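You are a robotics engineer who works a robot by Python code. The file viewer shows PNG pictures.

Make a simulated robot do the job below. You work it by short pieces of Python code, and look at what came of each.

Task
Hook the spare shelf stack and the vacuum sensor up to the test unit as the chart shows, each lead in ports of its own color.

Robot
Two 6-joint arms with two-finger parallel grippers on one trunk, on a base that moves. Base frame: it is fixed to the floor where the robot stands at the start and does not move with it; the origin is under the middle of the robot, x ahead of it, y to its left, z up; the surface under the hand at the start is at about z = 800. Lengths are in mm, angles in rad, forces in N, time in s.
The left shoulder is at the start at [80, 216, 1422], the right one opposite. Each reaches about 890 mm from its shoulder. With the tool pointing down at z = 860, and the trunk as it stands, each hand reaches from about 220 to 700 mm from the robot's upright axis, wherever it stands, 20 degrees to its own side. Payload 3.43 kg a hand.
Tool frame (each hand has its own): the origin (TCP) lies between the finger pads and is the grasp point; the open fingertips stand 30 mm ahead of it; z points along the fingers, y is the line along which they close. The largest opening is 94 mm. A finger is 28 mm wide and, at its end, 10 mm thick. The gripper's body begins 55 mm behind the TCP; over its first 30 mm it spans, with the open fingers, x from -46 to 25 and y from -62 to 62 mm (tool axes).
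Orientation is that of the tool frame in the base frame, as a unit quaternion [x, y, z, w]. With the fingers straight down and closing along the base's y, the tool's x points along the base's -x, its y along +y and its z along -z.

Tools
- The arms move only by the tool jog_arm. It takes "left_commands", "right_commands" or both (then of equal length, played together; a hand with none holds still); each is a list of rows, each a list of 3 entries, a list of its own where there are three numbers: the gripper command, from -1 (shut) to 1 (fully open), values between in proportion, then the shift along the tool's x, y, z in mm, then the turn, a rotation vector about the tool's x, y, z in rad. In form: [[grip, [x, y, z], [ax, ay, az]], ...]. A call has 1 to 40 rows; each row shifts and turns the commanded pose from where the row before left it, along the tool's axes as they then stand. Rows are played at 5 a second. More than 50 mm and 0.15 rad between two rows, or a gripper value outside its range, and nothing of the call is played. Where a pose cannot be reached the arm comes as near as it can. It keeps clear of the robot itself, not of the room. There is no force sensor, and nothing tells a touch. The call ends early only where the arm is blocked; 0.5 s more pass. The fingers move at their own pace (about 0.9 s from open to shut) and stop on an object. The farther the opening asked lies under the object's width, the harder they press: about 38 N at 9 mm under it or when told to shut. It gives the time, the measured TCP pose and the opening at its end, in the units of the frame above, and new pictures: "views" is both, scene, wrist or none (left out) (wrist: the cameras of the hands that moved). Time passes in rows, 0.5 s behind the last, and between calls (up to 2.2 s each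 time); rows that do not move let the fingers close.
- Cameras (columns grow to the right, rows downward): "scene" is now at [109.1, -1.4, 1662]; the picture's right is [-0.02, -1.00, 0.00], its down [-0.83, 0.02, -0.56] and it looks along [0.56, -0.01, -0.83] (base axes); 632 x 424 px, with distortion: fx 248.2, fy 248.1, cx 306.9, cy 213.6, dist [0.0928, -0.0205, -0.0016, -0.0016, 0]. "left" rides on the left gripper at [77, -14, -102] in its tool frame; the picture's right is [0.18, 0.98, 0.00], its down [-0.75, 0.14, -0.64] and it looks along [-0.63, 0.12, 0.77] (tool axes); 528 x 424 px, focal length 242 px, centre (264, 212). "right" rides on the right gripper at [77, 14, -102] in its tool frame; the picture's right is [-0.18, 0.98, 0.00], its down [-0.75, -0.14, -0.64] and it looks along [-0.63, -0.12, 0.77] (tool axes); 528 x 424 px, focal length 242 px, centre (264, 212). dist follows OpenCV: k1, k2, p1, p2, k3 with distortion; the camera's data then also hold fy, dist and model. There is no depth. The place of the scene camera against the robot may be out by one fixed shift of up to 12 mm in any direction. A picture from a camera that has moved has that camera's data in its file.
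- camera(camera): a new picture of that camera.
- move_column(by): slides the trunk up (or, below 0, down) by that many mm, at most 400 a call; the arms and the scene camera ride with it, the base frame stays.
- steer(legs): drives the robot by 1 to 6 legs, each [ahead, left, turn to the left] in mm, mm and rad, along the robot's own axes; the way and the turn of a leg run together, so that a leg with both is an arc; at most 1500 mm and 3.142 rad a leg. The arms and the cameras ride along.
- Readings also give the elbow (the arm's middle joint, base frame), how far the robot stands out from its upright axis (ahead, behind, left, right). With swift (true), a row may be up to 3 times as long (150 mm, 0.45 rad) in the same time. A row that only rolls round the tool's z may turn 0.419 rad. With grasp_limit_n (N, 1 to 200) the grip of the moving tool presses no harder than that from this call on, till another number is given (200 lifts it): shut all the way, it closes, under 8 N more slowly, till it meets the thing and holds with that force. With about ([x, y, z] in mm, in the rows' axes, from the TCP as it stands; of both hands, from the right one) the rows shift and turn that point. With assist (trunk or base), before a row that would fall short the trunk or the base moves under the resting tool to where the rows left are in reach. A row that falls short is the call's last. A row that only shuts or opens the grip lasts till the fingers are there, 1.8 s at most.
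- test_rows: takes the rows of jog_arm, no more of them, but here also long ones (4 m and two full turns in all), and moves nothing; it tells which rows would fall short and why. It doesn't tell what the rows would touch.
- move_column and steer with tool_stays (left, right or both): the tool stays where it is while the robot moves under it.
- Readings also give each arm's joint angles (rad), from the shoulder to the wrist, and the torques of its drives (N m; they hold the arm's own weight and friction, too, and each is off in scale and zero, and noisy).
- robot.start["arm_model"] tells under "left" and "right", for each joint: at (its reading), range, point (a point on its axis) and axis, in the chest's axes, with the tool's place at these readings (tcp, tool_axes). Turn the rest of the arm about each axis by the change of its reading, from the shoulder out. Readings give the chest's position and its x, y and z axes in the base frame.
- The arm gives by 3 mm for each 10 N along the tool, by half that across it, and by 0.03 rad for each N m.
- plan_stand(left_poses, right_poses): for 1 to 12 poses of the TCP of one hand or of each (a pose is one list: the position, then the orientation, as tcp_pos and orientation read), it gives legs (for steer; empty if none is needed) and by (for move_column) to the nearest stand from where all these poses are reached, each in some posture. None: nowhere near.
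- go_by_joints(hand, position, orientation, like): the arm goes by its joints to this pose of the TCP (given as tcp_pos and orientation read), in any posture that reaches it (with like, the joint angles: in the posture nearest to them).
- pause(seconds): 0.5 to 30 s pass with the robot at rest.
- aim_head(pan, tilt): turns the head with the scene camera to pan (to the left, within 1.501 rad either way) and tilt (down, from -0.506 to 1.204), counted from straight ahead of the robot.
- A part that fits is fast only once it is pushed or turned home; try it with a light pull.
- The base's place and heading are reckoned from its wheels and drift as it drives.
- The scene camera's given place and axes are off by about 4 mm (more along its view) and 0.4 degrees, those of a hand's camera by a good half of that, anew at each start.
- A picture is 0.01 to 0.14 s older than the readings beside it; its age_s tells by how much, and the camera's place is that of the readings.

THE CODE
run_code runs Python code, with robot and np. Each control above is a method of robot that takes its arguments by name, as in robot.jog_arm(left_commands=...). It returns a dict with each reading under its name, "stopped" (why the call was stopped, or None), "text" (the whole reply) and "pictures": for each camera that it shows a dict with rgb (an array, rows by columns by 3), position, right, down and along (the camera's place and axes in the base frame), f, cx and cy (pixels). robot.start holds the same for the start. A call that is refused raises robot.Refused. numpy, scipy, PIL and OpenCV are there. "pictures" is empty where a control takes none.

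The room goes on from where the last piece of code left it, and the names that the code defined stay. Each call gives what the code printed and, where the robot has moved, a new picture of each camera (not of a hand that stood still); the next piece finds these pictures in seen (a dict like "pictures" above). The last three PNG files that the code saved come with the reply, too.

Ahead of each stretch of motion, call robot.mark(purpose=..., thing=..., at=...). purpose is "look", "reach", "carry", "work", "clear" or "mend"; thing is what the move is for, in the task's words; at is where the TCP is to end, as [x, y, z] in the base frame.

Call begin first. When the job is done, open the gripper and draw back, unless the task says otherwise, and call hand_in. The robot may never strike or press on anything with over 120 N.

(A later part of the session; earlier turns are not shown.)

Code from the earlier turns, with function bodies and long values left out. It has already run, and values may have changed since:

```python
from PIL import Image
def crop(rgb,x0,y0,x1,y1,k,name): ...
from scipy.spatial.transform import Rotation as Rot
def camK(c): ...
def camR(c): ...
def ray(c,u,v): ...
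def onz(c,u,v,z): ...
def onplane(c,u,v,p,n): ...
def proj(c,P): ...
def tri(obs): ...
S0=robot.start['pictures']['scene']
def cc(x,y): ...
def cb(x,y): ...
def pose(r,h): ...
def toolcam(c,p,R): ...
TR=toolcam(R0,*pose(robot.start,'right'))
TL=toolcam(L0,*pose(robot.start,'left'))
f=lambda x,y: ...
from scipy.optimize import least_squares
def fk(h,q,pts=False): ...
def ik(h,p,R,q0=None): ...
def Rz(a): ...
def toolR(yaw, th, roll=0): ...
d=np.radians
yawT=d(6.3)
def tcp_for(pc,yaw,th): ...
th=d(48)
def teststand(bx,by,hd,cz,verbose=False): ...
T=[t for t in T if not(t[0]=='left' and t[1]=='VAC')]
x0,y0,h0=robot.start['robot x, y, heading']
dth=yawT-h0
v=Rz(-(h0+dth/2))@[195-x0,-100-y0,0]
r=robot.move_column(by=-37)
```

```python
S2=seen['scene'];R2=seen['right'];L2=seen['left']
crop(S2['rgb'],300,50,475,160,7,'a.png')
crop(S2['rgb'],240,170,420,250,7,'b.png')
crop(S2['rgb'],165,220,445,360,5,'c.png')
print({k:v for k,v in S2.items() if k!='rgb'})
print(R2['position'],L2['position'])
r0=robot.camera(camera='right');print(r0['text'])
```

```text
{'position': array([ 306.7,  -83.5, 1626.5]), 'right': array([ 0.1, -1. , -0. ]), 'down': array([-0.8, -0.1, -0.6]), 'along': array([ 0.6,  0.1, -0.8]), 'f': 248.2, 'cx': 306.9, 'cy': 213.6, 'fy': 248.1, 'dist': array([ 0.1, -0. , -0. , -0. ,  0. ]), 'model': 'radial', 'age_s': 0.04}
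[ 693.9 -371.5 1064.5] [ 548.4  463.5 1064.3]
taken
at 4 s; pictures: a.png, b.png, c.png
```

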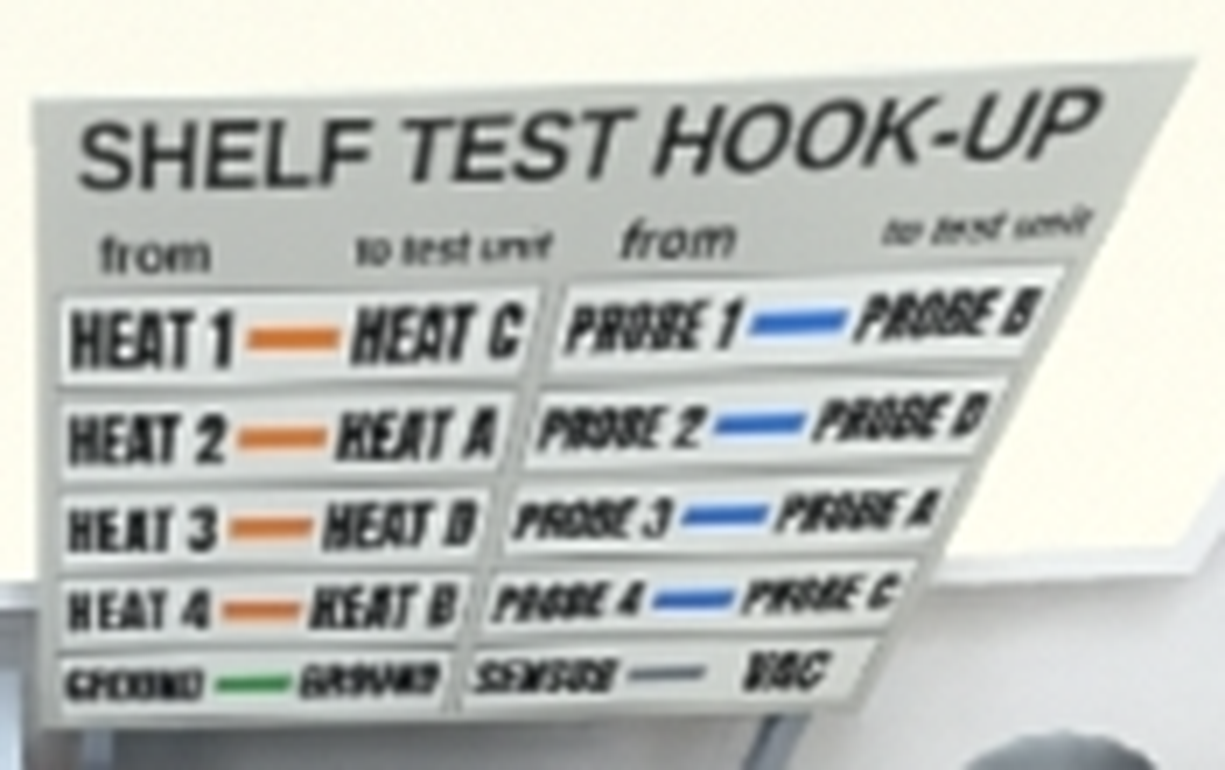

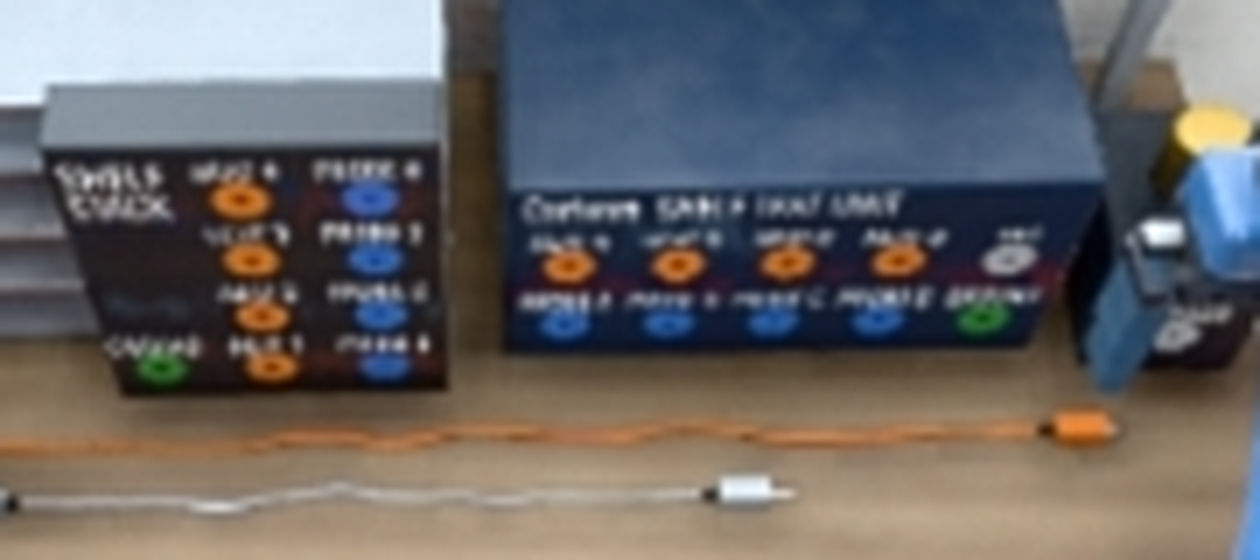

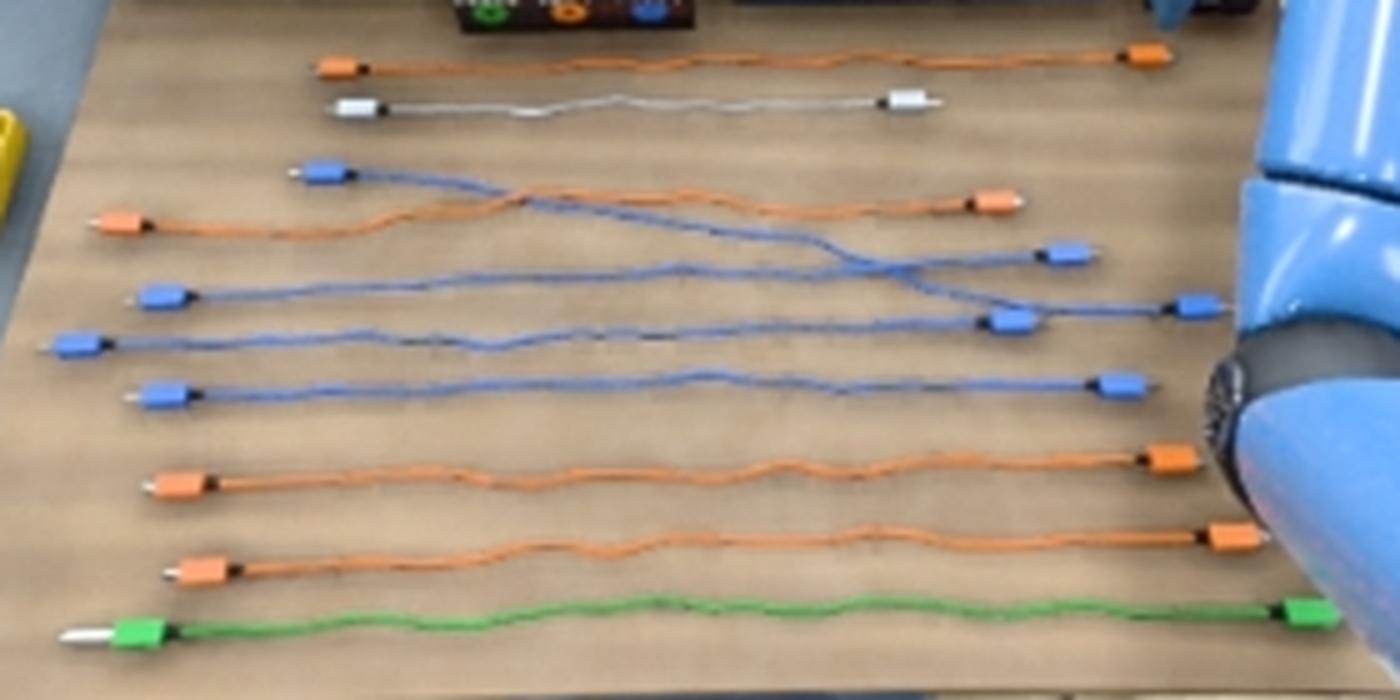

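```python
from scipy.spatial.transform import Slerp
yawT=d(6.4);TT=Rz(yawT)
def W(u,v,z): return TT@np.array([u,v,z],float)
def U(p): return TT.T@np.array(p,float)
c2=lambda x,y:(165+x/5-.5,220+y/5-.5)
b2=lambda x,y:(240+x/7-.5,170+y/7-.5)
pl2=dict(o1=[(338,68),(1148,55)],w=[(356,107),(908,99)],b1=[(323,173),(1197,306)],o2=[(121,223),(997,202)],b2=[(163,297),(1068,253)],b3=[(78,345),(1012,320)],b4=[(164,396),(1122,385)],o3=[(180,486),(1172,458)],o4=[(204,572),(1234,537)],g=[(140,633),(1309,612)])
PL={n:[onz(S2,*c2(*p),806) for p in ps] for n,ps in pl2.items()}
for n in PL: print(n,U(PL[n][0]),U(PL[n][1]))
for n,p in dict(stBL=(122,396),stBR=(447,390),unBL=(505,353),unBR=(1028,347)).items(): print(n,U(onz(S2,*b2(*p),800)))
print('unit top',U(onplane(S2,*b2(505,188),W(830,0,0),TT[:,0])),'stack top',U(onplane(S2,*b2(440,147),W(804,0,0),TT[:,0])))
print('R2 o1',U(onz(R2,287,141,806)),'w',U(onz(R2,480,69,806)),'sen base',U(onz(R2,222,179,800)),U(onz(R2,285,173,800)),'unit',U(onz(R2,306,178,800)),U(onz(R2,527,145,800)))
print('L2 o1',U(onz(L2,25,145,806)),'o2',U(onz(L2,124,46,806)))
CMD={h:list(pose(r,h))+[94.] for h in('left','right')}
LAST=r
def g_of(w): return float(np.clip(w/47.-1,-1,1))
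def dense(start,wps,rnd=0.45):
    P=[np.array(start[0],float)]+[np.array(w[0],float) for w in wps]
    Rs=[start[1]]+[w[1] for w in wps]; G=[start[2]]+[w[2] for w in wps]
    n=len(wps); t=np.linspace(0,n,200*n+1)
    pp=np.array([np.interp(t,range(n+1),[p[i] for p in P]) for i in range(3)]).T
    Q=Slerp(range(n+1),Rot.from_matrix(np.array(Rs)))(t).as_quat()
    for i in range(1,len(Q)):
        if Q[i]@Q[i-1]<0: Q[i]=-Q[i]
    gg=np.interp(t,range(n+1),G)
    X=np.c_[pp,Q,gg]; X0=X.copy(); k=int(200*rnd)
    for j in range(1,n):   # round the corners
        c=200*j; s=np.linspace(0,1,2*k+1)[:,None]
        X[c-k:c+k+1]=(1-s)**2*X0[c-k]+2*s*(1-s)*X0[c]+s**2*X0[c+k]
    X[:,3:7]/=np.linalg.norm(X[:,3:7],axis=1)[:,None]
    return X
def cost(X,v,w):
    dp=np.linalg.norm(np.diff(X[:,:3],axis=0),axis=1)
    da=2*np.linalg.norm(np.diff(X[:,3:7],axis=0),axis=1)
    return np.r_[0,np.cumsum(np.maximum(dp/v,da/w)+1e-7)]
def ease(n):
    sp=np.minimum(np.minimum(np.arange(1,n+1)/2.5,np.arange(n,0,-1)/3.0),1); return np.cumsum(sp)/sp.sum(),sp.sum()
def plan(left=None,right=None,v=38,w=0.13,nmin=1,start=None):
    start=start or CMD
    D={h:dense(start[h],wp) for h,wp in(('left',left),('right',right)) if wp}
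    C={h:cost(D[h],v,w) for h in D}; tot=max(c[-1] for c in C.values())
    n=nmin
    while ease(n)[1]<tot: n+=1
    s=ease(n)[0]; out={}
    for h in D:
        Y=np.array([np.interp(s*C[h][-1],C[h],D[h][:,i]) for i in range(8)]).T
        out[h]=[(y[:3],Rot.from_quat(y[3:7]).as_matrix(),y[7]) for y in Y]
    return out
def rows_of(h,poses,start=None):
    p,R,g=(start or CMD)[h];rows=[]
    for p2,R2_,g2 in poses:
        rows.append([g_of(g2),(R.T@(p2-p)).tolist(),Rot.from_matrix(R.T@R2_).as_rotvec().tolist()]);p,R=p2,R2_
    return rows
def test(P):
    t=robot.test_rows(**{h+'_commands':rows_of(h,P[h]) for h in P}); print(len(list(P.values())[0]),'rows:',t['text'])
LOG=[]
def play(P,views='both',quiet=False,**kw):
    global LAST
    r=robot.jog_arm(views=views,**{h+'_commands':rows_of(h,P[h]) for h in P},**kw)
    for h in P: CMD[h]=list(P[h][-1])
    LAST=r; LOG.append((r,{h:list(CMD[h]) for h in CMD}))
    if r['stopped']: print('STOPPED',r['stopped']); print(r['text'])
    if not quiet:
        for h in P: rep(h)
    return r
def rep(h):
    p,R=pose(LAST,h)
    print(len(LOG)-1,h,'t',LAST['time_s'],'uvz',U(p),'meas-cmd',U(p-CMD[h][0]),'mrad',U(Rot.from_matrix(R@CMD[h][1].T).as_rotvec())*1000,'w',LAST[h+'_width'],'tq',LAST[h+'_joint torques'],'chest',LAST['chest position'][2])
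TH=d(48)
def grasp_pose(pc,yaw,back=10.5,down=4.5,th=TH):
    R=toolR(yaw,th); A=np.array(pc)-Rz(yaw)@[back,0,down]; return A-R@[14,0,30],R
gL,RL=grasp_pose(PL['o1'][0],yawT+np.pi/2);gR,RR=grasp_pose(PL['o1'][1],yawT-np.pi/2)
hL=gL+W(0,-20,45);hR=gR+W(-15,20,45)
print(U(hL),U(hR),U(CMD['left'][0]),U(CMD['right'][0]))
P=plan(left=[(hL,RL,30)],right=[(hR,RR,30)])
test(P)
```

```text
o1 [768.8 158.4 806. ] [ 772.6 -453.3  806. ]
w [735.5 140.1 806. ] [ 736.5 -268.7  806. ]
b1 [682.9 155.1 806. ] [ 579.7 -443.8  806. ]
o2 [648.6 285.  806. ] [ 654.  -322.8  806. ]
b2 [595.5 244.2 806. ] [ 616.4 -365.6  806. ]
b3 [565.3 289.8 806. ] [ 570.3 -320.3  806. ]
b4 [531.2 227.6 806. ] [ 528.3 -383.8  806. ]
o3 [477.5 204.5 806. ] [ 484.5 -405.1  806. ]
o4 [430.1 179.  806. ] [ 440.6 -431.   806. ]
g [400.4 207.4 806. ] [ 402.1 -463.   806. ]
stBL [802.2  70.4 800. ]
stBR [ 803.7 -109.6  800. ]
unBL [ 827.9 -142.5  800. ]
unBR [ 828.3 -436.7  800. ]
unit top [ 830.  -140.2  947.8] stack top [ 804.  -108.9 1011.4]
R2 o1 [ 765.2 -442.1  806. ] w [ 726.9 -256.9  806. ] sen base [ 804.2 -530.1  800. ] [ 809.6 -449.4  800. ] unit [ 821.7 -423.8  800. ] [ 821.7 -169.2  800. ]
L2 o1 [763.4 156.6 806. ] o2 [644.5 282.6 806. ]
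[768.8 118.2 878.2] [ 757.6 -413.2  878.2] [671.3 413.  962.9] [ 725.5 -461.7  962.6]
15 rows: every row is in reach
at 4 s; pictures: scene
```

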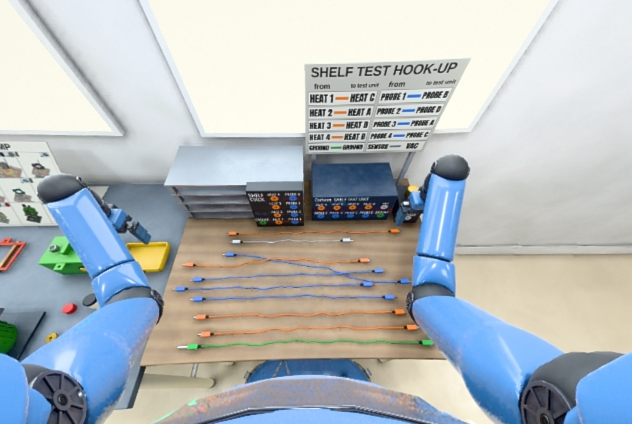

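```python
yL,yR=yawT+d(70),yawT-d(78)
gL,RL=grasp_pose(W(764,157,806),yL);gR,RR=grasp_pose(W(766,-444,806),yR)
hL=gL+Rz(yL)@[-20,0,45]+W(-5,0,0);hR=gR+Rz(yR)@[-20,0,45]+W(-5,0,0)
P=plan(left=[(hL,RL,30)],right=[(hR,RR,30)])
robot.mark(purpose='reach',thing='both plugs of the first orange lead',at=gL.round().tolist())
r=play(P); print(r['text'])
```

```text
0 left t 7.7 uvz [745.7 119.4 878.2] meas-cmd [0.4 0.2 0. ] mrad [-0.5  4.9  3.7] w 30.2 tq [-0.27, 14.01, -0.24, 5.91, -0.9, 0.26, 0.07] chest 1386.6
0 right t 7.7 uvz [ 752.4 -405.1  877.4] meas-cmd [-0.2 -0.4 -0.8] mrad [ 0.7 -0.2 -4.7] w 30.4 tq [-0.02, 19.58, 0.21, 6.23, -0.75, 0.06, -0.09] chest 1386.6
time_s: 7.7
left_tcp_pos: [727.7, 201.8, 878.2]
left_orientation: [-0.578, 0.733, 0.223, 0.279]
left_width: 30.2
left_joint angles: [-0.253, 0.258, 0.0, 1.379, -0.728, -1.557, 1.45]
left_joint torques: [-0.27, 14.01, -0.24, 5.91, -0.9, 0.26, 0.07]
left_elbow: [380.3, 110.5, 1049.3]
right_tcp_pos: [792.9, -318.7, 877.4]
right_orientation: [0.548, 0.756, -0.21, 0.29]
right_width: 30.4
right_joint angles: [-0.126, 0.298, 0.0, 1.319, -0.73, -1.557, 1.485]
right_joint torques: [-0.02, 19.58, 0.21, 6.23, -0.75, 0.06, -0.09]
right_elbow: [442.4, -262.5, 1055.8]
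left joints allow a turn about the tool's z of: [4.363, -1.571]
right joints allow a turn about the tool's z of: [1.396, -4.363]
trunk travel left (down, up): [-717.0, 123.0]
robot x, y, heading: [201.3, -97.8, 0.114]
stands out: [608.0, 381.0, 379.0, 378.0]
chest position: [199.2, -95.1, 1386.6]
chest axes: [[0.9929, 0.1186, -0.0002], [-0.1186, 0.9929, 0.0], [0.0002, 0.0, 1.0]]
head pan, tilt: [-0.019, 0.974]
at 8 s; pictures: scene, right, left
```

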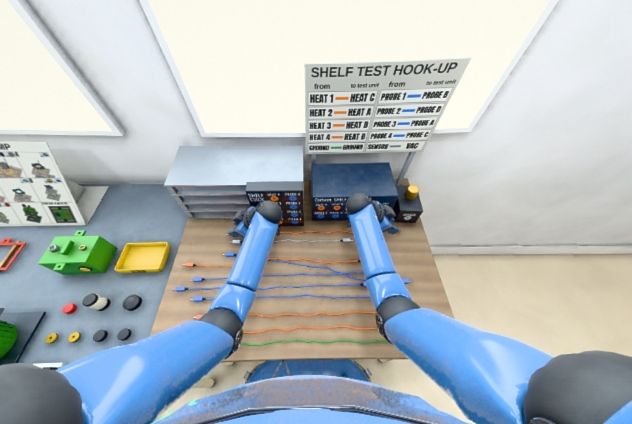

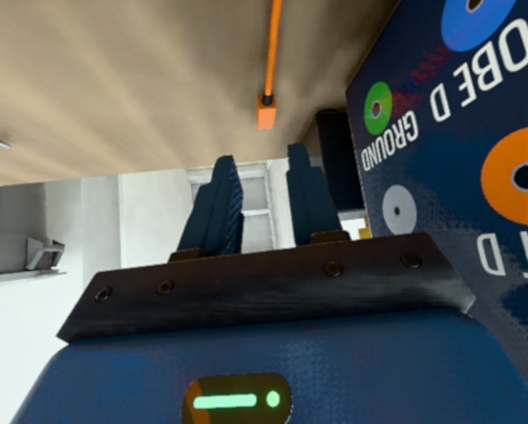

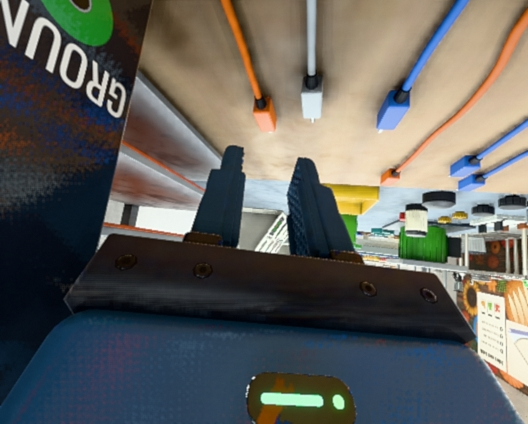

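```python
R3=LOG[0][0]['pictures']['right'];L3=LOG[0][0]['pictures']['left'];S3=LOG[0][0]['pictures']['scene']
from PIL import ImageDraw
def zoom(c,x0,y0,x1,y1,k,name,pts=None,gamma=1.0,lines=None,grid=10,flip=False):
    a=c['rgb'] if isinstance(c,dict) else c
    if gamma!=1: a=(255*(a/255.)**gamma).astype(np.uint8)
    im=Image.fromarray(a).crop((x0,y0,x1,y1)).resize(((x1-x0)*k,(y1-y0)*k),Image.BICUBIC);D=ImageDraw.Draw(im)
    m=lambda p:((p[0]-x0+.5)*k,(p[1]-y0+.5)*k)
    if grid:
        for x in range(-(-x0//grid)*grid,x1,grid): X=(x-x0+.5)*k;D.line([X,0,X,8],fill='yellow');D.text((X+2,8),str(x),fill='yellow')
        for y in range(-(-y0//grid)*grid,y1,grid): Y=(y-y0+.5)*k;D.line([0,Y,8,Y],fill='yellow');D.text((10,Y-5),str(y),fill='yellow')
    for p in (pts if pts is not None else []): X,Y=m(p);D.line([X-5,Y,X+5,Y],fill='red');D.line([X,Y-5,X,Y+5],fill='red')
    for l in (lines or []): D.line([m(p) for p in l],fill=(0,255,0))
    if flip: im=im.rotate(180)
    if name: im.save(name)
    return im
def fing(h,w):
    # outline of both pads in the tool frame
    return [np.array([[14,s*w/2,-25],[14,s*w/2,30],[-14,s*w/2,30],[-14,s*w/2,-25]],float) for s in(-1,1)]+[np.array([[14,s*w/2,30],[14,s*(w/2+10),30]],float) for s in(-1,1)]
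def nomcam(h,c):
    s=1 if h=='right' else -1
    al=np.array([-0.632,-0.118*s,0.766]);al/=np.linalg.norm(al)
    rt=np.array([-0.183*s,0.983,0]);rt-=al*(rt@al);rt/=np.linalg.norm(rt)
    return dict(position=np.array([77,14*s,-102.]),right=rt,down=np.cross(al,rt),along=al,f=241.9,cx=264.,cy=212.)
for h,c in(('right',R3),('left',L3)):
    t=toolcam(c,*pose(LOG[0][0],h));print(h,t['position'],np.round(camR(t).T,4).tolist())
zoom(R3,190,80,350,260,7,'a.png',gamma=.6,lines=[proj(nomcam('right',0),l) for l in fing(0,30.4)])
zoom(L3,190,80,350,260,7,'b.png',gamma=.6,lines=[proj(nomcam('left',0),l) for l in fing(0,30.2)])
```

```text
right [  77.4   16.5 -102.1] [[-0.1821, 0.9833, -0.0004], [-0.7539, -0.14, -0.6418], [-0.6312, -0.1165, 0.7668]]
left [  76.4  -14.1 -100.3] [[0.1856, 0.9827, -0.0007], [-0.7529, 0.1416, -0.6428], [-0.6315, 0.1199, 0.7661]]
at 8 s; pictures: a.png, b.png
```

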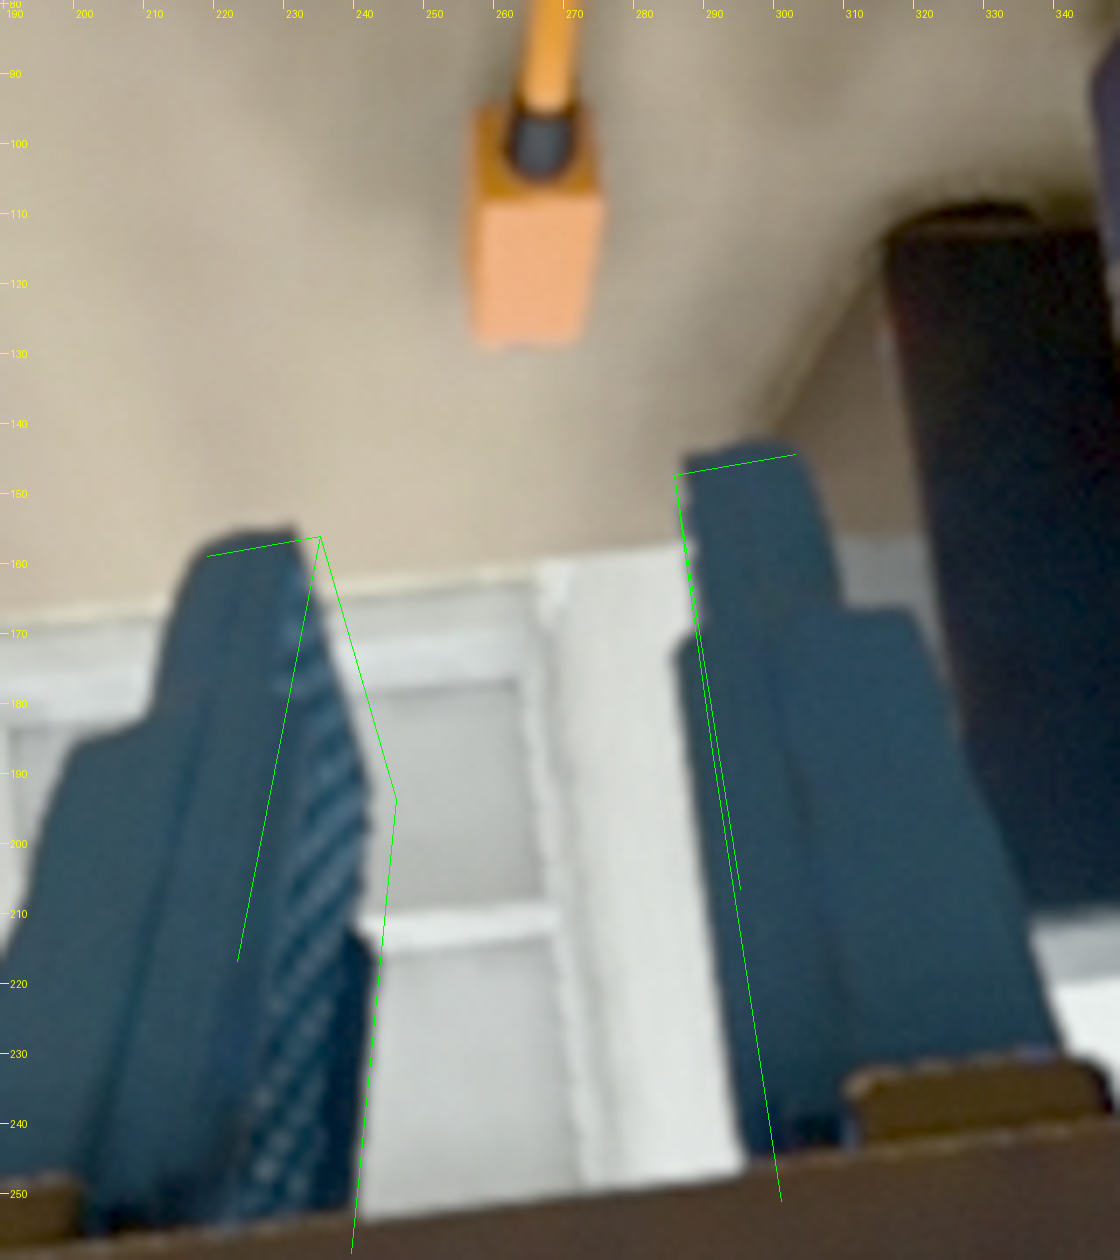

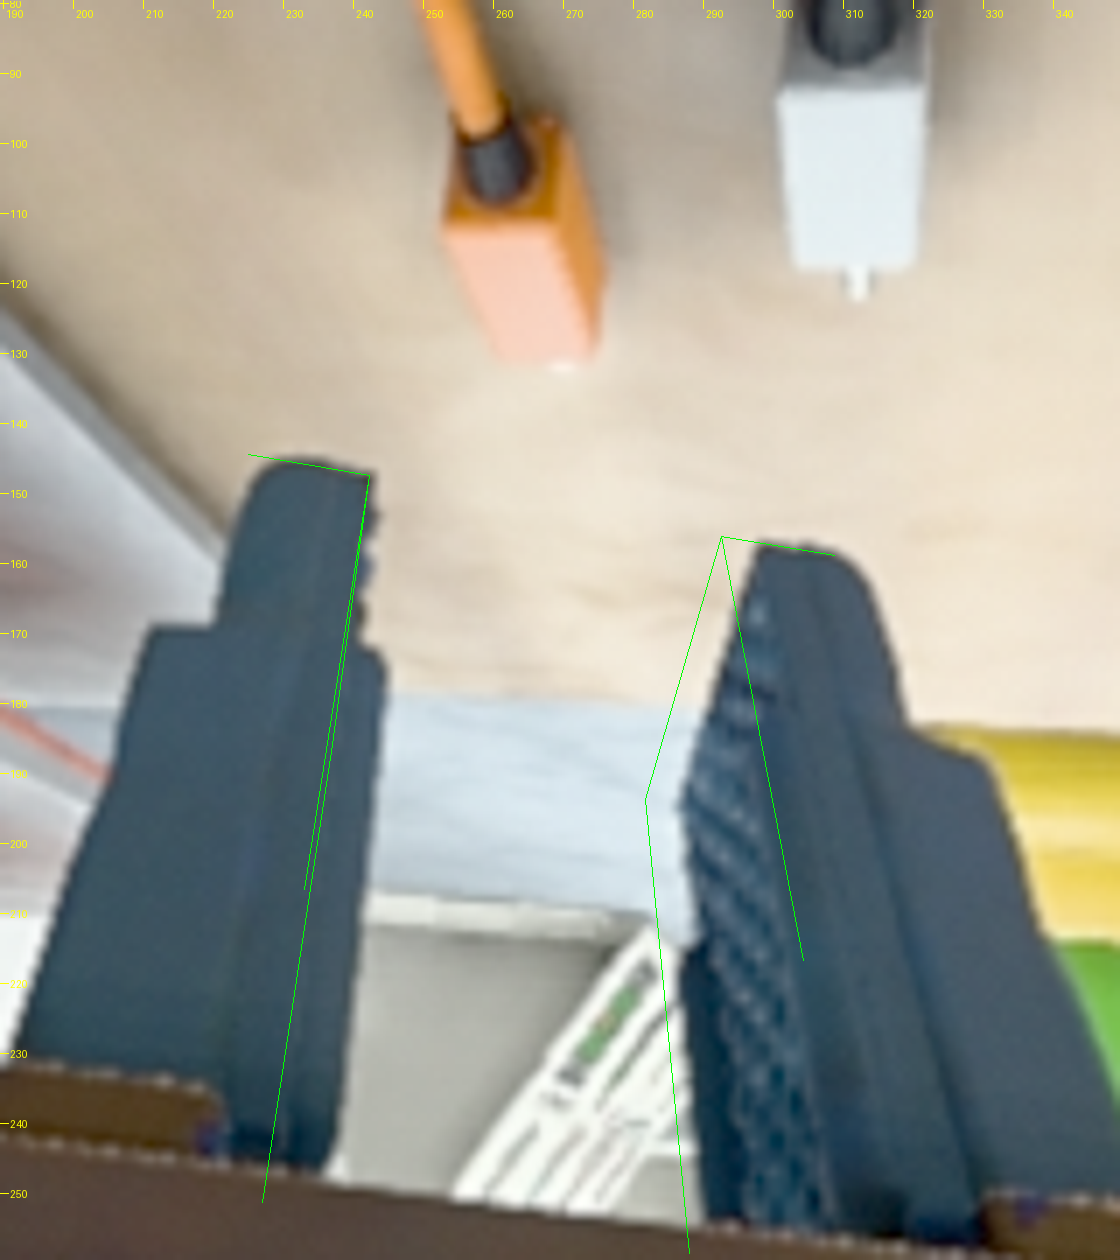

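```python
def sheet(items,name,cols=3):
    ims=[zoom(*it[:6],None,**(it[6] if len(it)>6 else {})) for it in items]
    w=max(i.width for i in ims);h=max(i.height for i in ims);rows=-(-len(ims)//cols)
    S=Image.new('RGB',(cols*(w+4),rows*(h+4)))
    for k,i in enumerate(ims): S.paste(i,((k%cols)*(w+4),(k//cols)*(h+4)))
    S.save(name)
o=dict(gamma=.7,grid=5)
sheet([(R2,162,155,202,205,8,o),(R2,335,125,375,185,8,o),(R3,212,148,252,203,8,o),(R3,275,135,315,185,8,o),(L2,155,128,195,190,8,o),(L2,328,158,368,210,8,o),(L3,215,138,255,188,8,o),(L3,280,150,320,205,8,o)],'a.png',4)
o=dict(grid=5)
sheet([(R2,260,122,320,162,9,o),(R2,440,50,510,90,8,o),(R2,296,168,366,238,7,o),(R2,208,165,298,215,6,o)],'b.png',2)
sheet([(L2,0,100,60,160,9,o),(L2,92,25,162,70,8,o),(L2,0,48,30,78,12,o),(L3,370,80,420,190,5,o)],'c.png',2)
```

```text
at 8 s; pictures: a.png, b.png, c.png
```

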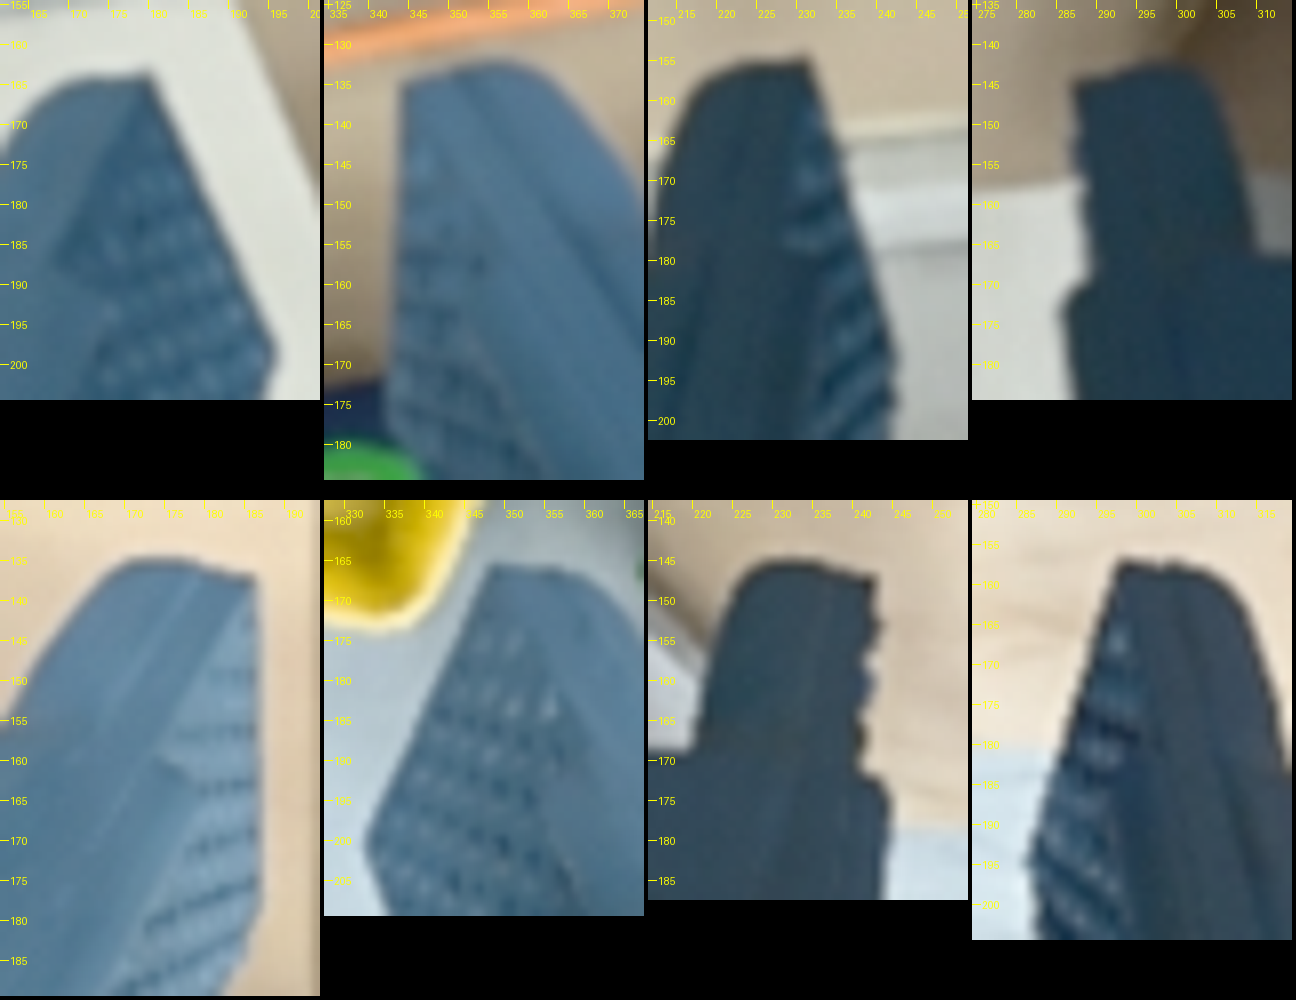

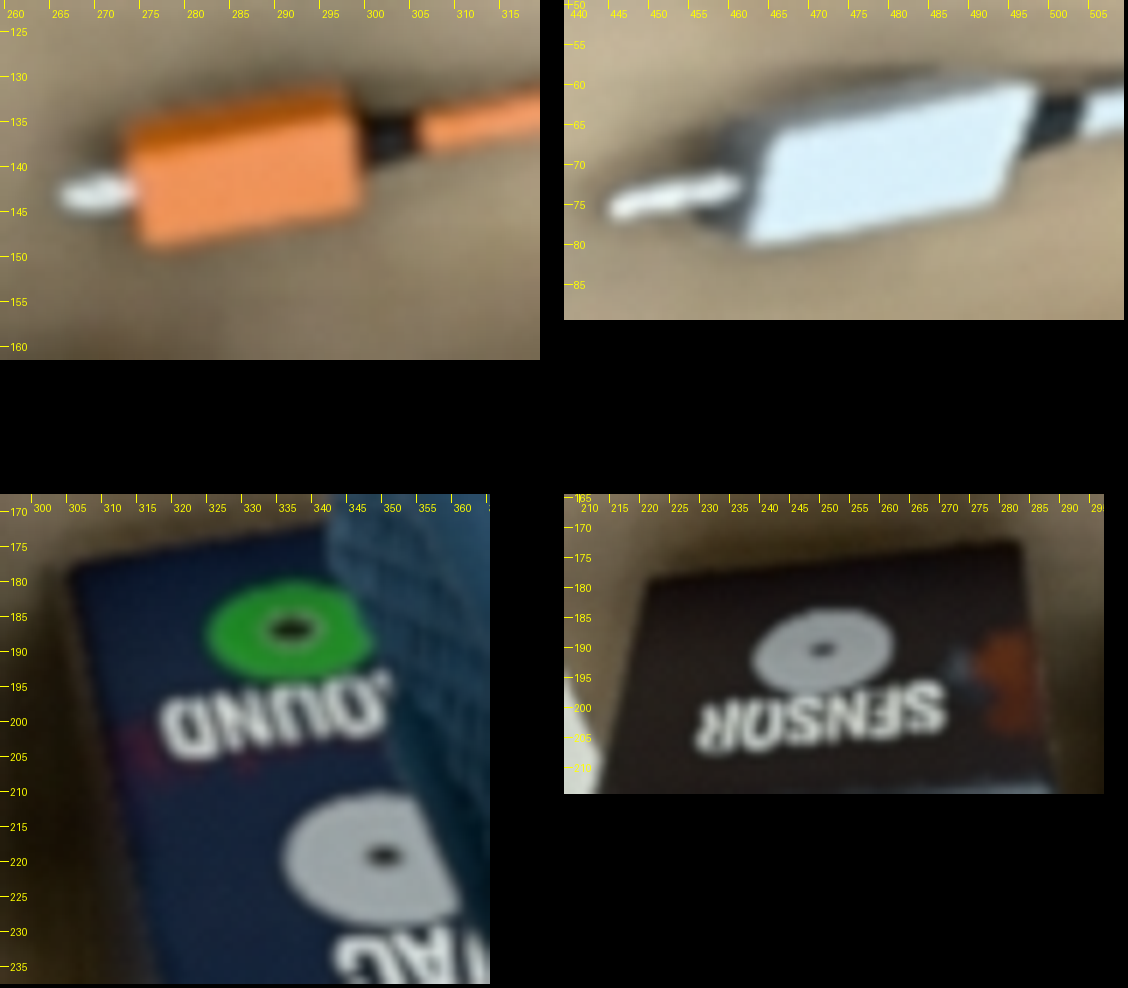

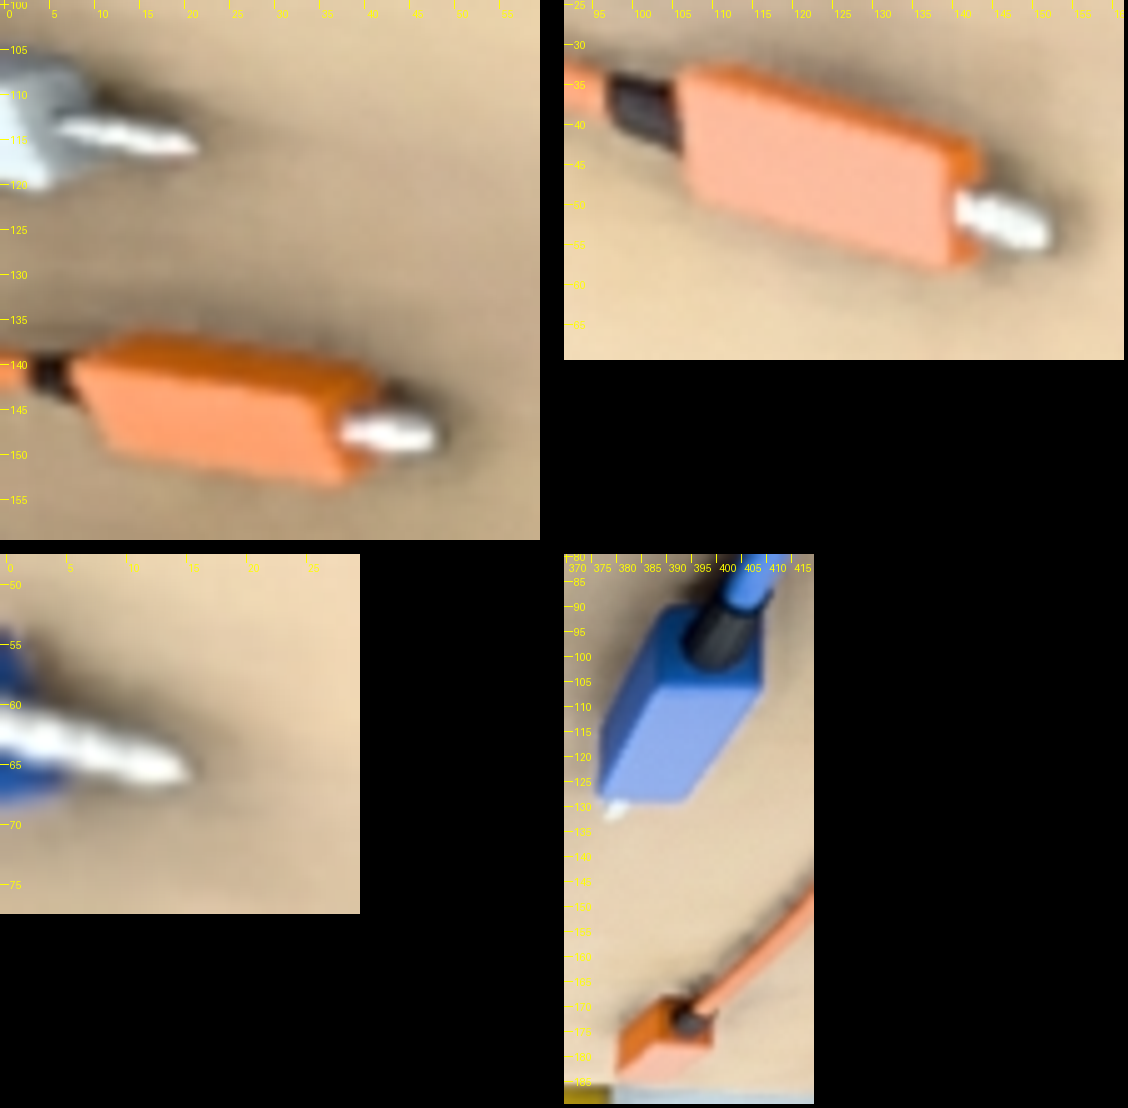

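```python
from scipy import ndimage as ndi
def samp(img,uv):
    return np.stack([ndi.map_coordinates(img[...,k].astype(float),[uv[...,1],uv[...,0]],order=1,mode='nearest') for k in range(3)],-1)
def projf(c,P):
    if c.get('dist') is not None: return proj(c,np.reshape(P,(-1,3))).reshape(np.shape(P)[:-1]+(2,))
    q=(np.asarray(P)-c['position'])@camR(c); return np.stack([c['f']*q[...,0]/q[...,2]+c['cx'],c['f']*q[...,1]/q[...,2]+c['cy']],-1)
def ringfit(c,uv,uplane,rad=12.0,dbg=False):
    # centre of a port ring on the plane u=uplane, from its outer edge
    P0=U(onplane(c,*uv,W(uplane,0,0),TT[:,0])); ctr=P0[1:].copy()
    ang=np.linspace(0,2*np.pi,90,endpoint=False)
    for it in range(3):
        rr=np.arange(rad-(4 if it==0 else 2.5),rad+(4 if it==0 else 2.5),0.1)
        V=ctr[0]+np.cos(ang)[:,None]*rr;Z=ctr[1]+np.sin(ang)[:,None]*rr
        Pw=np.stack([np.full_like(V,uplane),V,Z],-1)@TT.T
        px=projf(c,Pw);I=samp(c['rgb'],px)
        inner=I[:,:4].mean(1);outer=I[:,-4:].mean(1)
        col=np.median(inner,0);bg=np.median(outer,0);sc=np.linalg.norm(col-bg)
        ok=(np.linalg.norm(inner-col,axis=1)<.25*sc)&(np.linalg.norm(outer-bg,axis=1)<.25*sc)&(px.min((1,2))>1)&(px[...,0].max(1)<c['rgb'].shape[1]-2)
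        if ok.sum()<12: return None
        dv=inner-outer;t=((I-outer[:,None])*dv[:,None]).sum(-1)/((dv**2).sum(-1)[:,None]+1e-9)
        re=rr[0]+np.clip(t,-.2,1.2).sum(1)*0.1
        E=ctr+np.c_[np.cos(ang),np.sin(ang)]*re[:,None]
        s=least_squares(lambda x:np.linalg.norm(E[ok]-x[:2],axis=1)-x[2],np.r_[ctr,rad],loss='soft_l1',f_scale=.15)
        ctr=s.x[:2];rad=s.x[2]
    Pc=W(uplane,*ctr)
    if dbg: print(U(Pc),'rad',round(rad,2),'n',ok.sum(),'rms',round(np.std(s.fun),2),projf(c,Pc))
    return projf(c,Pc),rad,ok.sum()
for c,uv in [(R2,(337,187)),(R2,(350,219)),(R2,(444,172)),(R2,(503,163)),(R2,(480,203)),(R3,(376,109)),(R3,(399,210)),(R3,(476,1)),(R3,(523,177))]: ringfit(c,uv,822,dbg=True)
ringfit(R2,(250,190),808,dbg=True)
o=dict(grid=5,gamma=.7)
sheet([(R3,335,70,405,140,7,o),(R3,0,130,30,160,10,o),(R3,460,0,500,30,10,o),(R3,498,155,528,200,10,o)],'a.png',2)
```

```text
[ 822.  -391.2  828.3] rad 13.67 n 29 rms 0.11 [337.  187.1]
[ 822.  -391.   885.4] rad 13.58 n 52 rms 0.21 [350.3 219.5]
[ 822.  -273.1  828. ] rad 13.63 n 71 rms 0.12 [444.4 171.5]
[ 822.  -213.9  827.4] rad 13.62 n 70 rms 0.14 [502.2 162.9]
[ 822.  -273.   884.7] rad 13.66 n 77 rms 0.16 [478.8 202.7]
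[ 822.  -397.   833.4] rad 13.52 n 62 rms 0.12 [376.1 108.7]
[ 822.  -397.   890.8] rad 13.55 n 71 rms 0.11 [397.3 210.6]
[ 822.  -337.6  833.6] rad 13.57 n 28 rms 0.05 [476.5  -1.2]
[ 822.  -337.8  891. ] rad 13.51 n 43 rms 0.05 [528.3 176.3]
[ 808.  -492.2  829.3] rad 13.69 n 66 rms 0.28 [250.4 190.3]
at 8 s; pictures: a.png
```

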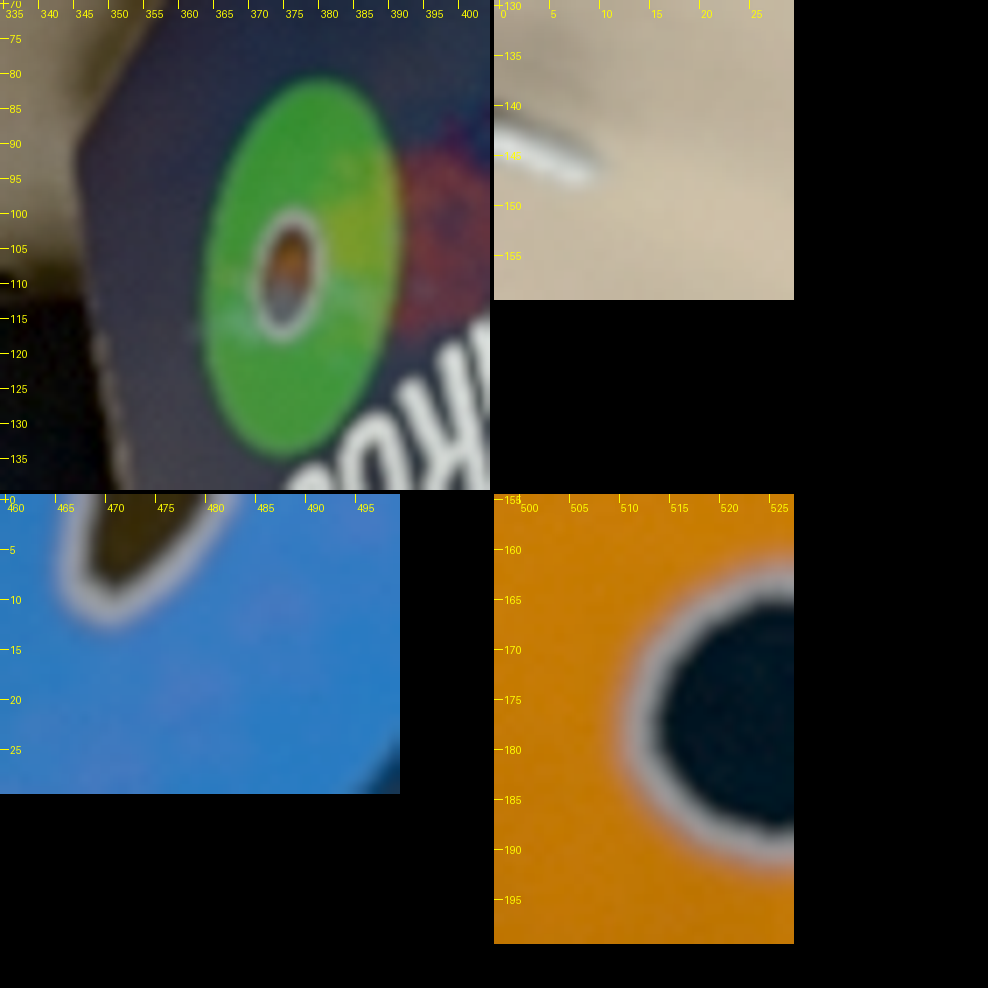

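```python
def adj(c,dl):
    o=dict(c);R=camR(c);o['position']=np.array(c['position'],float)+R@dl[:3]
    R2_=R@Rot.from_rotvec(dl[3:6]*1e-3).as_matrix();o['right'],o['down'],o['along']=R2_.T;return o
class PS:
    def __init__(s): s.n={};s.x=[];s.pri=[]
    def add(s,k,v,sd):
        v=np.atleast_1d(np.array(v,float));s.n[k]=slice(len(s.x),len(s.x)+len(v));s.x+=list(v);s.pri+=list(np.broadcast_to(sd,v.shape))
    def get(s,x): return {k:x[i] for k,i in s.n.items()}
UN=dict(PA=(0,0),PB=(1,0),PC=(2,0),PD=(3,0),uG=(4,0),HA=(0,1),HB=(1,1),HC=(2,1),HD=(3,1),VAC=(4,1))
ST=dict(sG=(-1,0),H1=(0,0),H2=(0,1),H3=(0,2),H4=(0,3),P1=(1,0),P2=(1,1),P3=(1,2),P4=(1,3))
def portpos(n,p):
    if n in UN: i,j=UN[n];b=p['unit'];return W(b[0],b[1],b[2])+Rz(yawT+p['psi'][0]*1e-3)@[0,-i*b[3],j*b[4]]
    if n in ST: i,j=ST[n];b=p['stack'];return W(b[0],b[1],b[2])+Rz(yawT+p['psi'][0]*1e-3)@[0,-i*b[3],j*b[4]]
    return W(*p['sen'])
def plugpt(n,loc,p):
    b=p[n];L,Wd,H=p['dim']   # loc: (0 front..-1 rear, +-1 left/right, 0 bottom..1 top, extra mm ahead)
    return W(b[0],b[1],p['zt'][0])+Rz(yawT+b[2])@[loc[0]*L+(loc[3] if len(loc)>3 else 0),loc[1]*Wd/2,loc[2]*H]
PIC=dict(R2=('right',R2),R3=('right',R3),L2=('left',L2),L3=('left',L3),S2=('scene',S2))
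OBS=[('R2','uG',337,187.1,.2),('R2','VAC',350.3,219.5,.2),('R2','PC',444.4,171.5,.2),('R2','PB',502.2,162.9,.2),('R2','HC',478.8,202.7,.2),('R2','SEN',250.4,190.3,.2),
('R3','uG',376.1,108.7,.2),('R3','VAC',397.3,210.6,.2),('R3','PD',476.5,-1.2,.8),('R3','HD',528.3,176.3,.8),
('R2',('o1R',(-1,-1,1)),298.7,133.8,.5),('R2',('o1R',(-1,1,1)),299.5,144.5,.5),('R2',('o1R',(0,-1,1)),273.7,138.8,.5),('R2',('o1R',(0,1,1)),275.3,149.3,.5),('R2',('o1R',(-1,-1,0)),297.5,130.8,.7),('R2',('o1R',(0,-1,0)),273.2,135,.7),
('R3',('o1R',(-1,-1,1)),258.3,108.5,.5),('R3',('o1R',(-1,1,1)),275.8,108,.5),('R3',('o1R',(0,-1,1)),257.3,129.3,.5),('R3',('o1R',(0,1,1)),272.5,128.3,.5),('R3',('o1R',(-1,-1,0)),257.3,95,.7),('R3',('o1R',(-1,1,0)),273.5,94.5,.7),
('R2','wRtip',445,75.5,.7),('R3','wRtip',10.3,147.3,.9),('R2','ucorner',305,178,.7),('R3','ucorner',345,91,.9),
('L2',('o1L',(-1,1,1)),7.3,139.5,.6),('L2',('o1L',(-1,-1,1)),11.7,149.7,.6),('L2',('o1L',(0,1,1)),34.3,143.5,.6),('L2',('o1L',(0,-1,1)),37.5,153.5,.6),('L2',('o1L',(-1,1,0)),14.5,136,.8),
('L3',('o1L',(-1,-1,1)),252.5,111.3,.5),('L3',('o1L',(-1,1,1)),268.5,111,.5),('L3',('o1L',(0,-1,1)),260.3,131.2,.6),('L3',('o1L',(0,1,1)),274.5,130.8,.6),('L3',('o1L',(-1,1,0)),270,96.3,.8),('L3',('o1L',(0,1,0)),276.3,116.5,.9),
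('L2',('o2L',(-1,1,1)),105.5,33.5,.6),('L2',('o2L',(-1,-1,1)),107,49.5,.6),('L2',('o2L',(0,1,1)),139.3,43.5,.6),('L2',('o2L',(0,-1,1)),139.5,58.3,.6),
('L3',('o2L',(-1,-1,1)),388,177.3,.7),('L3',('o2L',(-1,1,1)),399.3,178.3,.7),('L3',('o2L',(0,-1,1)),380,184,.7),('L3',('o2L',(-1,-1,0)),388.5,168.3,.9),('L3',('o2L',(0,-1,0)),380.5,175,.9),
('L2','wLtip',21.5,116,.7),('L3','wLtip',312,122.5,.8),('L2','b1tip',15.2,65.8,.7),('L3','b1tip',378.3,132.8,.8)]
for n,q in dict(sG=(160,367),H1=(272,367),H2=(262,316),H3=(251,261),H4=(240,199),P1=(384,366),P2=(380,315),P3=(375,259),P4=(370,198),HA=(568,265),HB=(678,264),HC=(788,262),HD=(898,260),VAC=(1008,258),PA=(563,324),PB=(667,322),PC=(773,321),PD=(877,319),uG=(982,317)).items(): OBS.append(('S2',n,*b2(*q),.4))
OBS+=[('S2',('o1L',(-.5,0,.6)),*c2(338,68),.6),('S2',('o1R',(-.5,0,.6)),*c2(1148,55),.6),('S2',('o2L',(-.5,0,.6)),*c2(121,223),.6),('S2','ucorner',*b2(1028,347),.6)]
FOB=[('right',93.9,-1,'A',180.2,163.3),('right',93.9,-1,'B',196,199.5),('right',93.9,1,'A',344,135.2),('right',93.9,1,'B',342.3,176),('right',30.2,-1,'A',231.3,154.6),('right',30.2,-1,'B',242.5,193),('right',30.2,1,'A',286.8,144.5),
('left',94,-1,'A',186.5,137.3),('left',94,-1,'B',187.3,178.5),('left',94,1,'A',348,165.3),('left',94,1,'B',332.5,201),('left',30.1,-1,'A',243,147.1),('left',30.1,1,'A',297.6,156.8),('left',30.1,1,'B',286.7,195)]
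def runBA(verbose=True,psd=(.5,2.)):
    ps=PS()
    for h in('left','right'): ps.add(h,np.zeros(6),[2.5,2.5,3.5,5,5,5])
    ps.add('scene',np.zeros(6),[8,8,10,8,8,8])
    for k in PIC: ps.add(k,np.zeros(6),[psd[0]]*3+[psd[1]]*3)
    ps.add('unit',[824,-160,830,59,57],30);ps.add('stack',[800,-15,828,60,50],30);ps.add('sen',[810,-495,830],30);ps.add('psi',[0],20);ps.add('zt',[800],10);ps.add('dim',[26,12,12],3)
    ps.add('o1R',[768,-458,-np.pi/2],[30,30,.3]);ps.add('o1L',[764,170,np.pi/2],[30,30,.3]);ps.add('o2L',[645,296,np.pi/2],[30,30,.3])
    for k,v in dict(wRtip=[730,-286],wLtip=[730,168],b1tip=[678,182],ucorner=[824,-430]).items(): ps.add(k,v,30)
    ps.add('fin',[14,30,-14,30,.5],[1,1,2,1,1.5])
    x0=np.array(ps.x);sd=np.array(ps.pri)
    def res(x):
        p=ps.get(x);C={k:adj(adj(c,p[k]),p[h]) for k,(h,c) in PIC.items()};o=[]
        for k,n,u,v,s in OBS:
            if isinstance(n,tuple): X=plugpt(n[0],n[1],p)
            elif n.endswith('tip'): X=W(*p[n],p['zt'][0]+p['dim'][2]/2)
            elif n=='ucorner': X=W(*p[n],p['zt'][0])
            else: X=portpos(n,p)
            o+=list((projf(C[k],X)-[u,v])/s)
        f=p['fin'];T_={h:adj(nomcam(h,0),p[h]) for h in('left','right')}
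        for h,w,s,ab,u,v in FOB:
            X=np.array([f[0],s*(w/2+f[4]),f[1]] if ab=='A' else [f[2],s*(w/2+f[4]),f[3]])
            o+=list((projf(T_[h],X)-[u,v])/(.5 if ab=='A' else 1.))
        return np.r_[o,(x-x0)/sd]
    s=least_squares(res,x0,loss='soft_l1',f_scale=2)
    cov=np.linalg.inv(s.jac.T@s.jac);p=ps.get(s.x);e=ps.get(np.sqrt(np.diag(cov)))
    if verbose:
        for k in p:
            if verbose>1 or k not in PIC: print(k,np.round(p[k],2).tolist(),'+-',np.round(e[k],1).tolist())
        rr=s.fun[:2*len(OBS)].reshape(-1,2);print('rms',rr.std(),[(OBS[i][:2],rr[i].round(1).tolist()) for i in range(len(OBS)) if np.abs(rr[i]).max()>2.5]);print('fing',s.fun[2*len(OBS):2*len(OBS)+2*len(FOB)])
    return p
CAL=runBA(2)
```

```text
left [-1.65, 0.1, 0.87, -1.61, -1.0, -0.53] +- [0.4, 0.9, 0.9, 3.6, 2.8, 2.2]
right [0.7, 0.33, 2.66, -5.83, 1.37, 2.3] +- [0.4, 0.8, 0.8, 2.6, 2.7, 2.0]
scene [-2.09, 2.29, 10.4, -1.97, -2.15, 0.02] +- [4.6, 5.2, 2.5, 5.7, 4.8, 3.1]
R2 [-0.2, 0.22, 0.32, 0.08, 0.64, -0.95] +- [0.5, 0.5, 0.5, 1.7, 1.8, 1.9]
R3 [-0.35, -0.16, -0.2, -1.0, -2.34, 1.6] +- [0.5, 0.4, 0.5, 1.8, 2.2, 1.9]
L2 [0.0, -0.01, -0.02, 0.11, -0.32, 0.29] +- [0.5, 0.5, 0.5, 1.9, 1.8, 1.8]
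L3 [-0.05, 0.29, 0.03, -1.1, 0.12, -0.15] +- [0.5, 0.5, 0.5, 1.9, 1.8, 1.8]
S2 [-0.01, 0.01, 0.02, -0.12, -0.13, 0.0] +- [0.5, 0.5, 0.5, 2.0, 2.0, 1.9]
unit [817.06, -168.45, 838.25, 56.16, 54.0] +- [0.9, 1.1, 0.9, 0.2, 0.3]
stack [798.26, -11.78, 827.23, 59.99, 48.83] +- [15.9, 3.5, 25.1, 2.1, 1.7]
sen [810.77, -491.5, 829.81] +- [16.8, 4.8, 24.4]
psi [3.85] +- [3.1]
zt [802.12] +- [1.0]
dim [26.95, 11.51, 9.99] +- [0.3, 0.2, 0.3]
o1R [767.05, -455.3, -1.56] +- [0.6, 0.6, 0.0]
o1L [763.1, 170.85, 1.57] +- [0.7, 0.9, 0.0]
o2L [645.91, 296.39, 1.51] +- [0.8, 0.7, 0.0]
wRtip [671.41, -359.49] +- [34.4, 38.4]
wLtip [729.22, 166.41] +- [0.8, 1.0]
b1tip [680.44, 180.72] +- [0.8, 1.0]
ucorner [822.18, -427.77] +- [0.9, 1.3]
fin [13.36, 29.93, -14.07, 29.43, 1.31] +- [0.7, 0.7, 0.9, 0.8, 0.2]
rms 17.08475270865583 [(('R2', 'wRtip'), [-102.3, -89.0]), (('R3', 'wRtip'), [1.4, -158.0]), (('R2', 'ucorner'), [-3.4, -0.7]), (('R3', 'ucorner'), [0.4, -2.7]), (('L3', ('o1L', (0, 1, 0))), [-0.0, 2.7])]
fing [ 0.   0.4  0.5  0.1 -0.2 -0.9  0.7  0.8  0.1 -0.2  0.  -0.6  0.3  0.5  0.2  0.2 -0.   0.2  0.3  0.1 -0.4 -0.1 -0.2  0.1 -0.1 -0.4 -0.2 -1.1]
at 8 s; pictures: none, as the robot has not moved
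```

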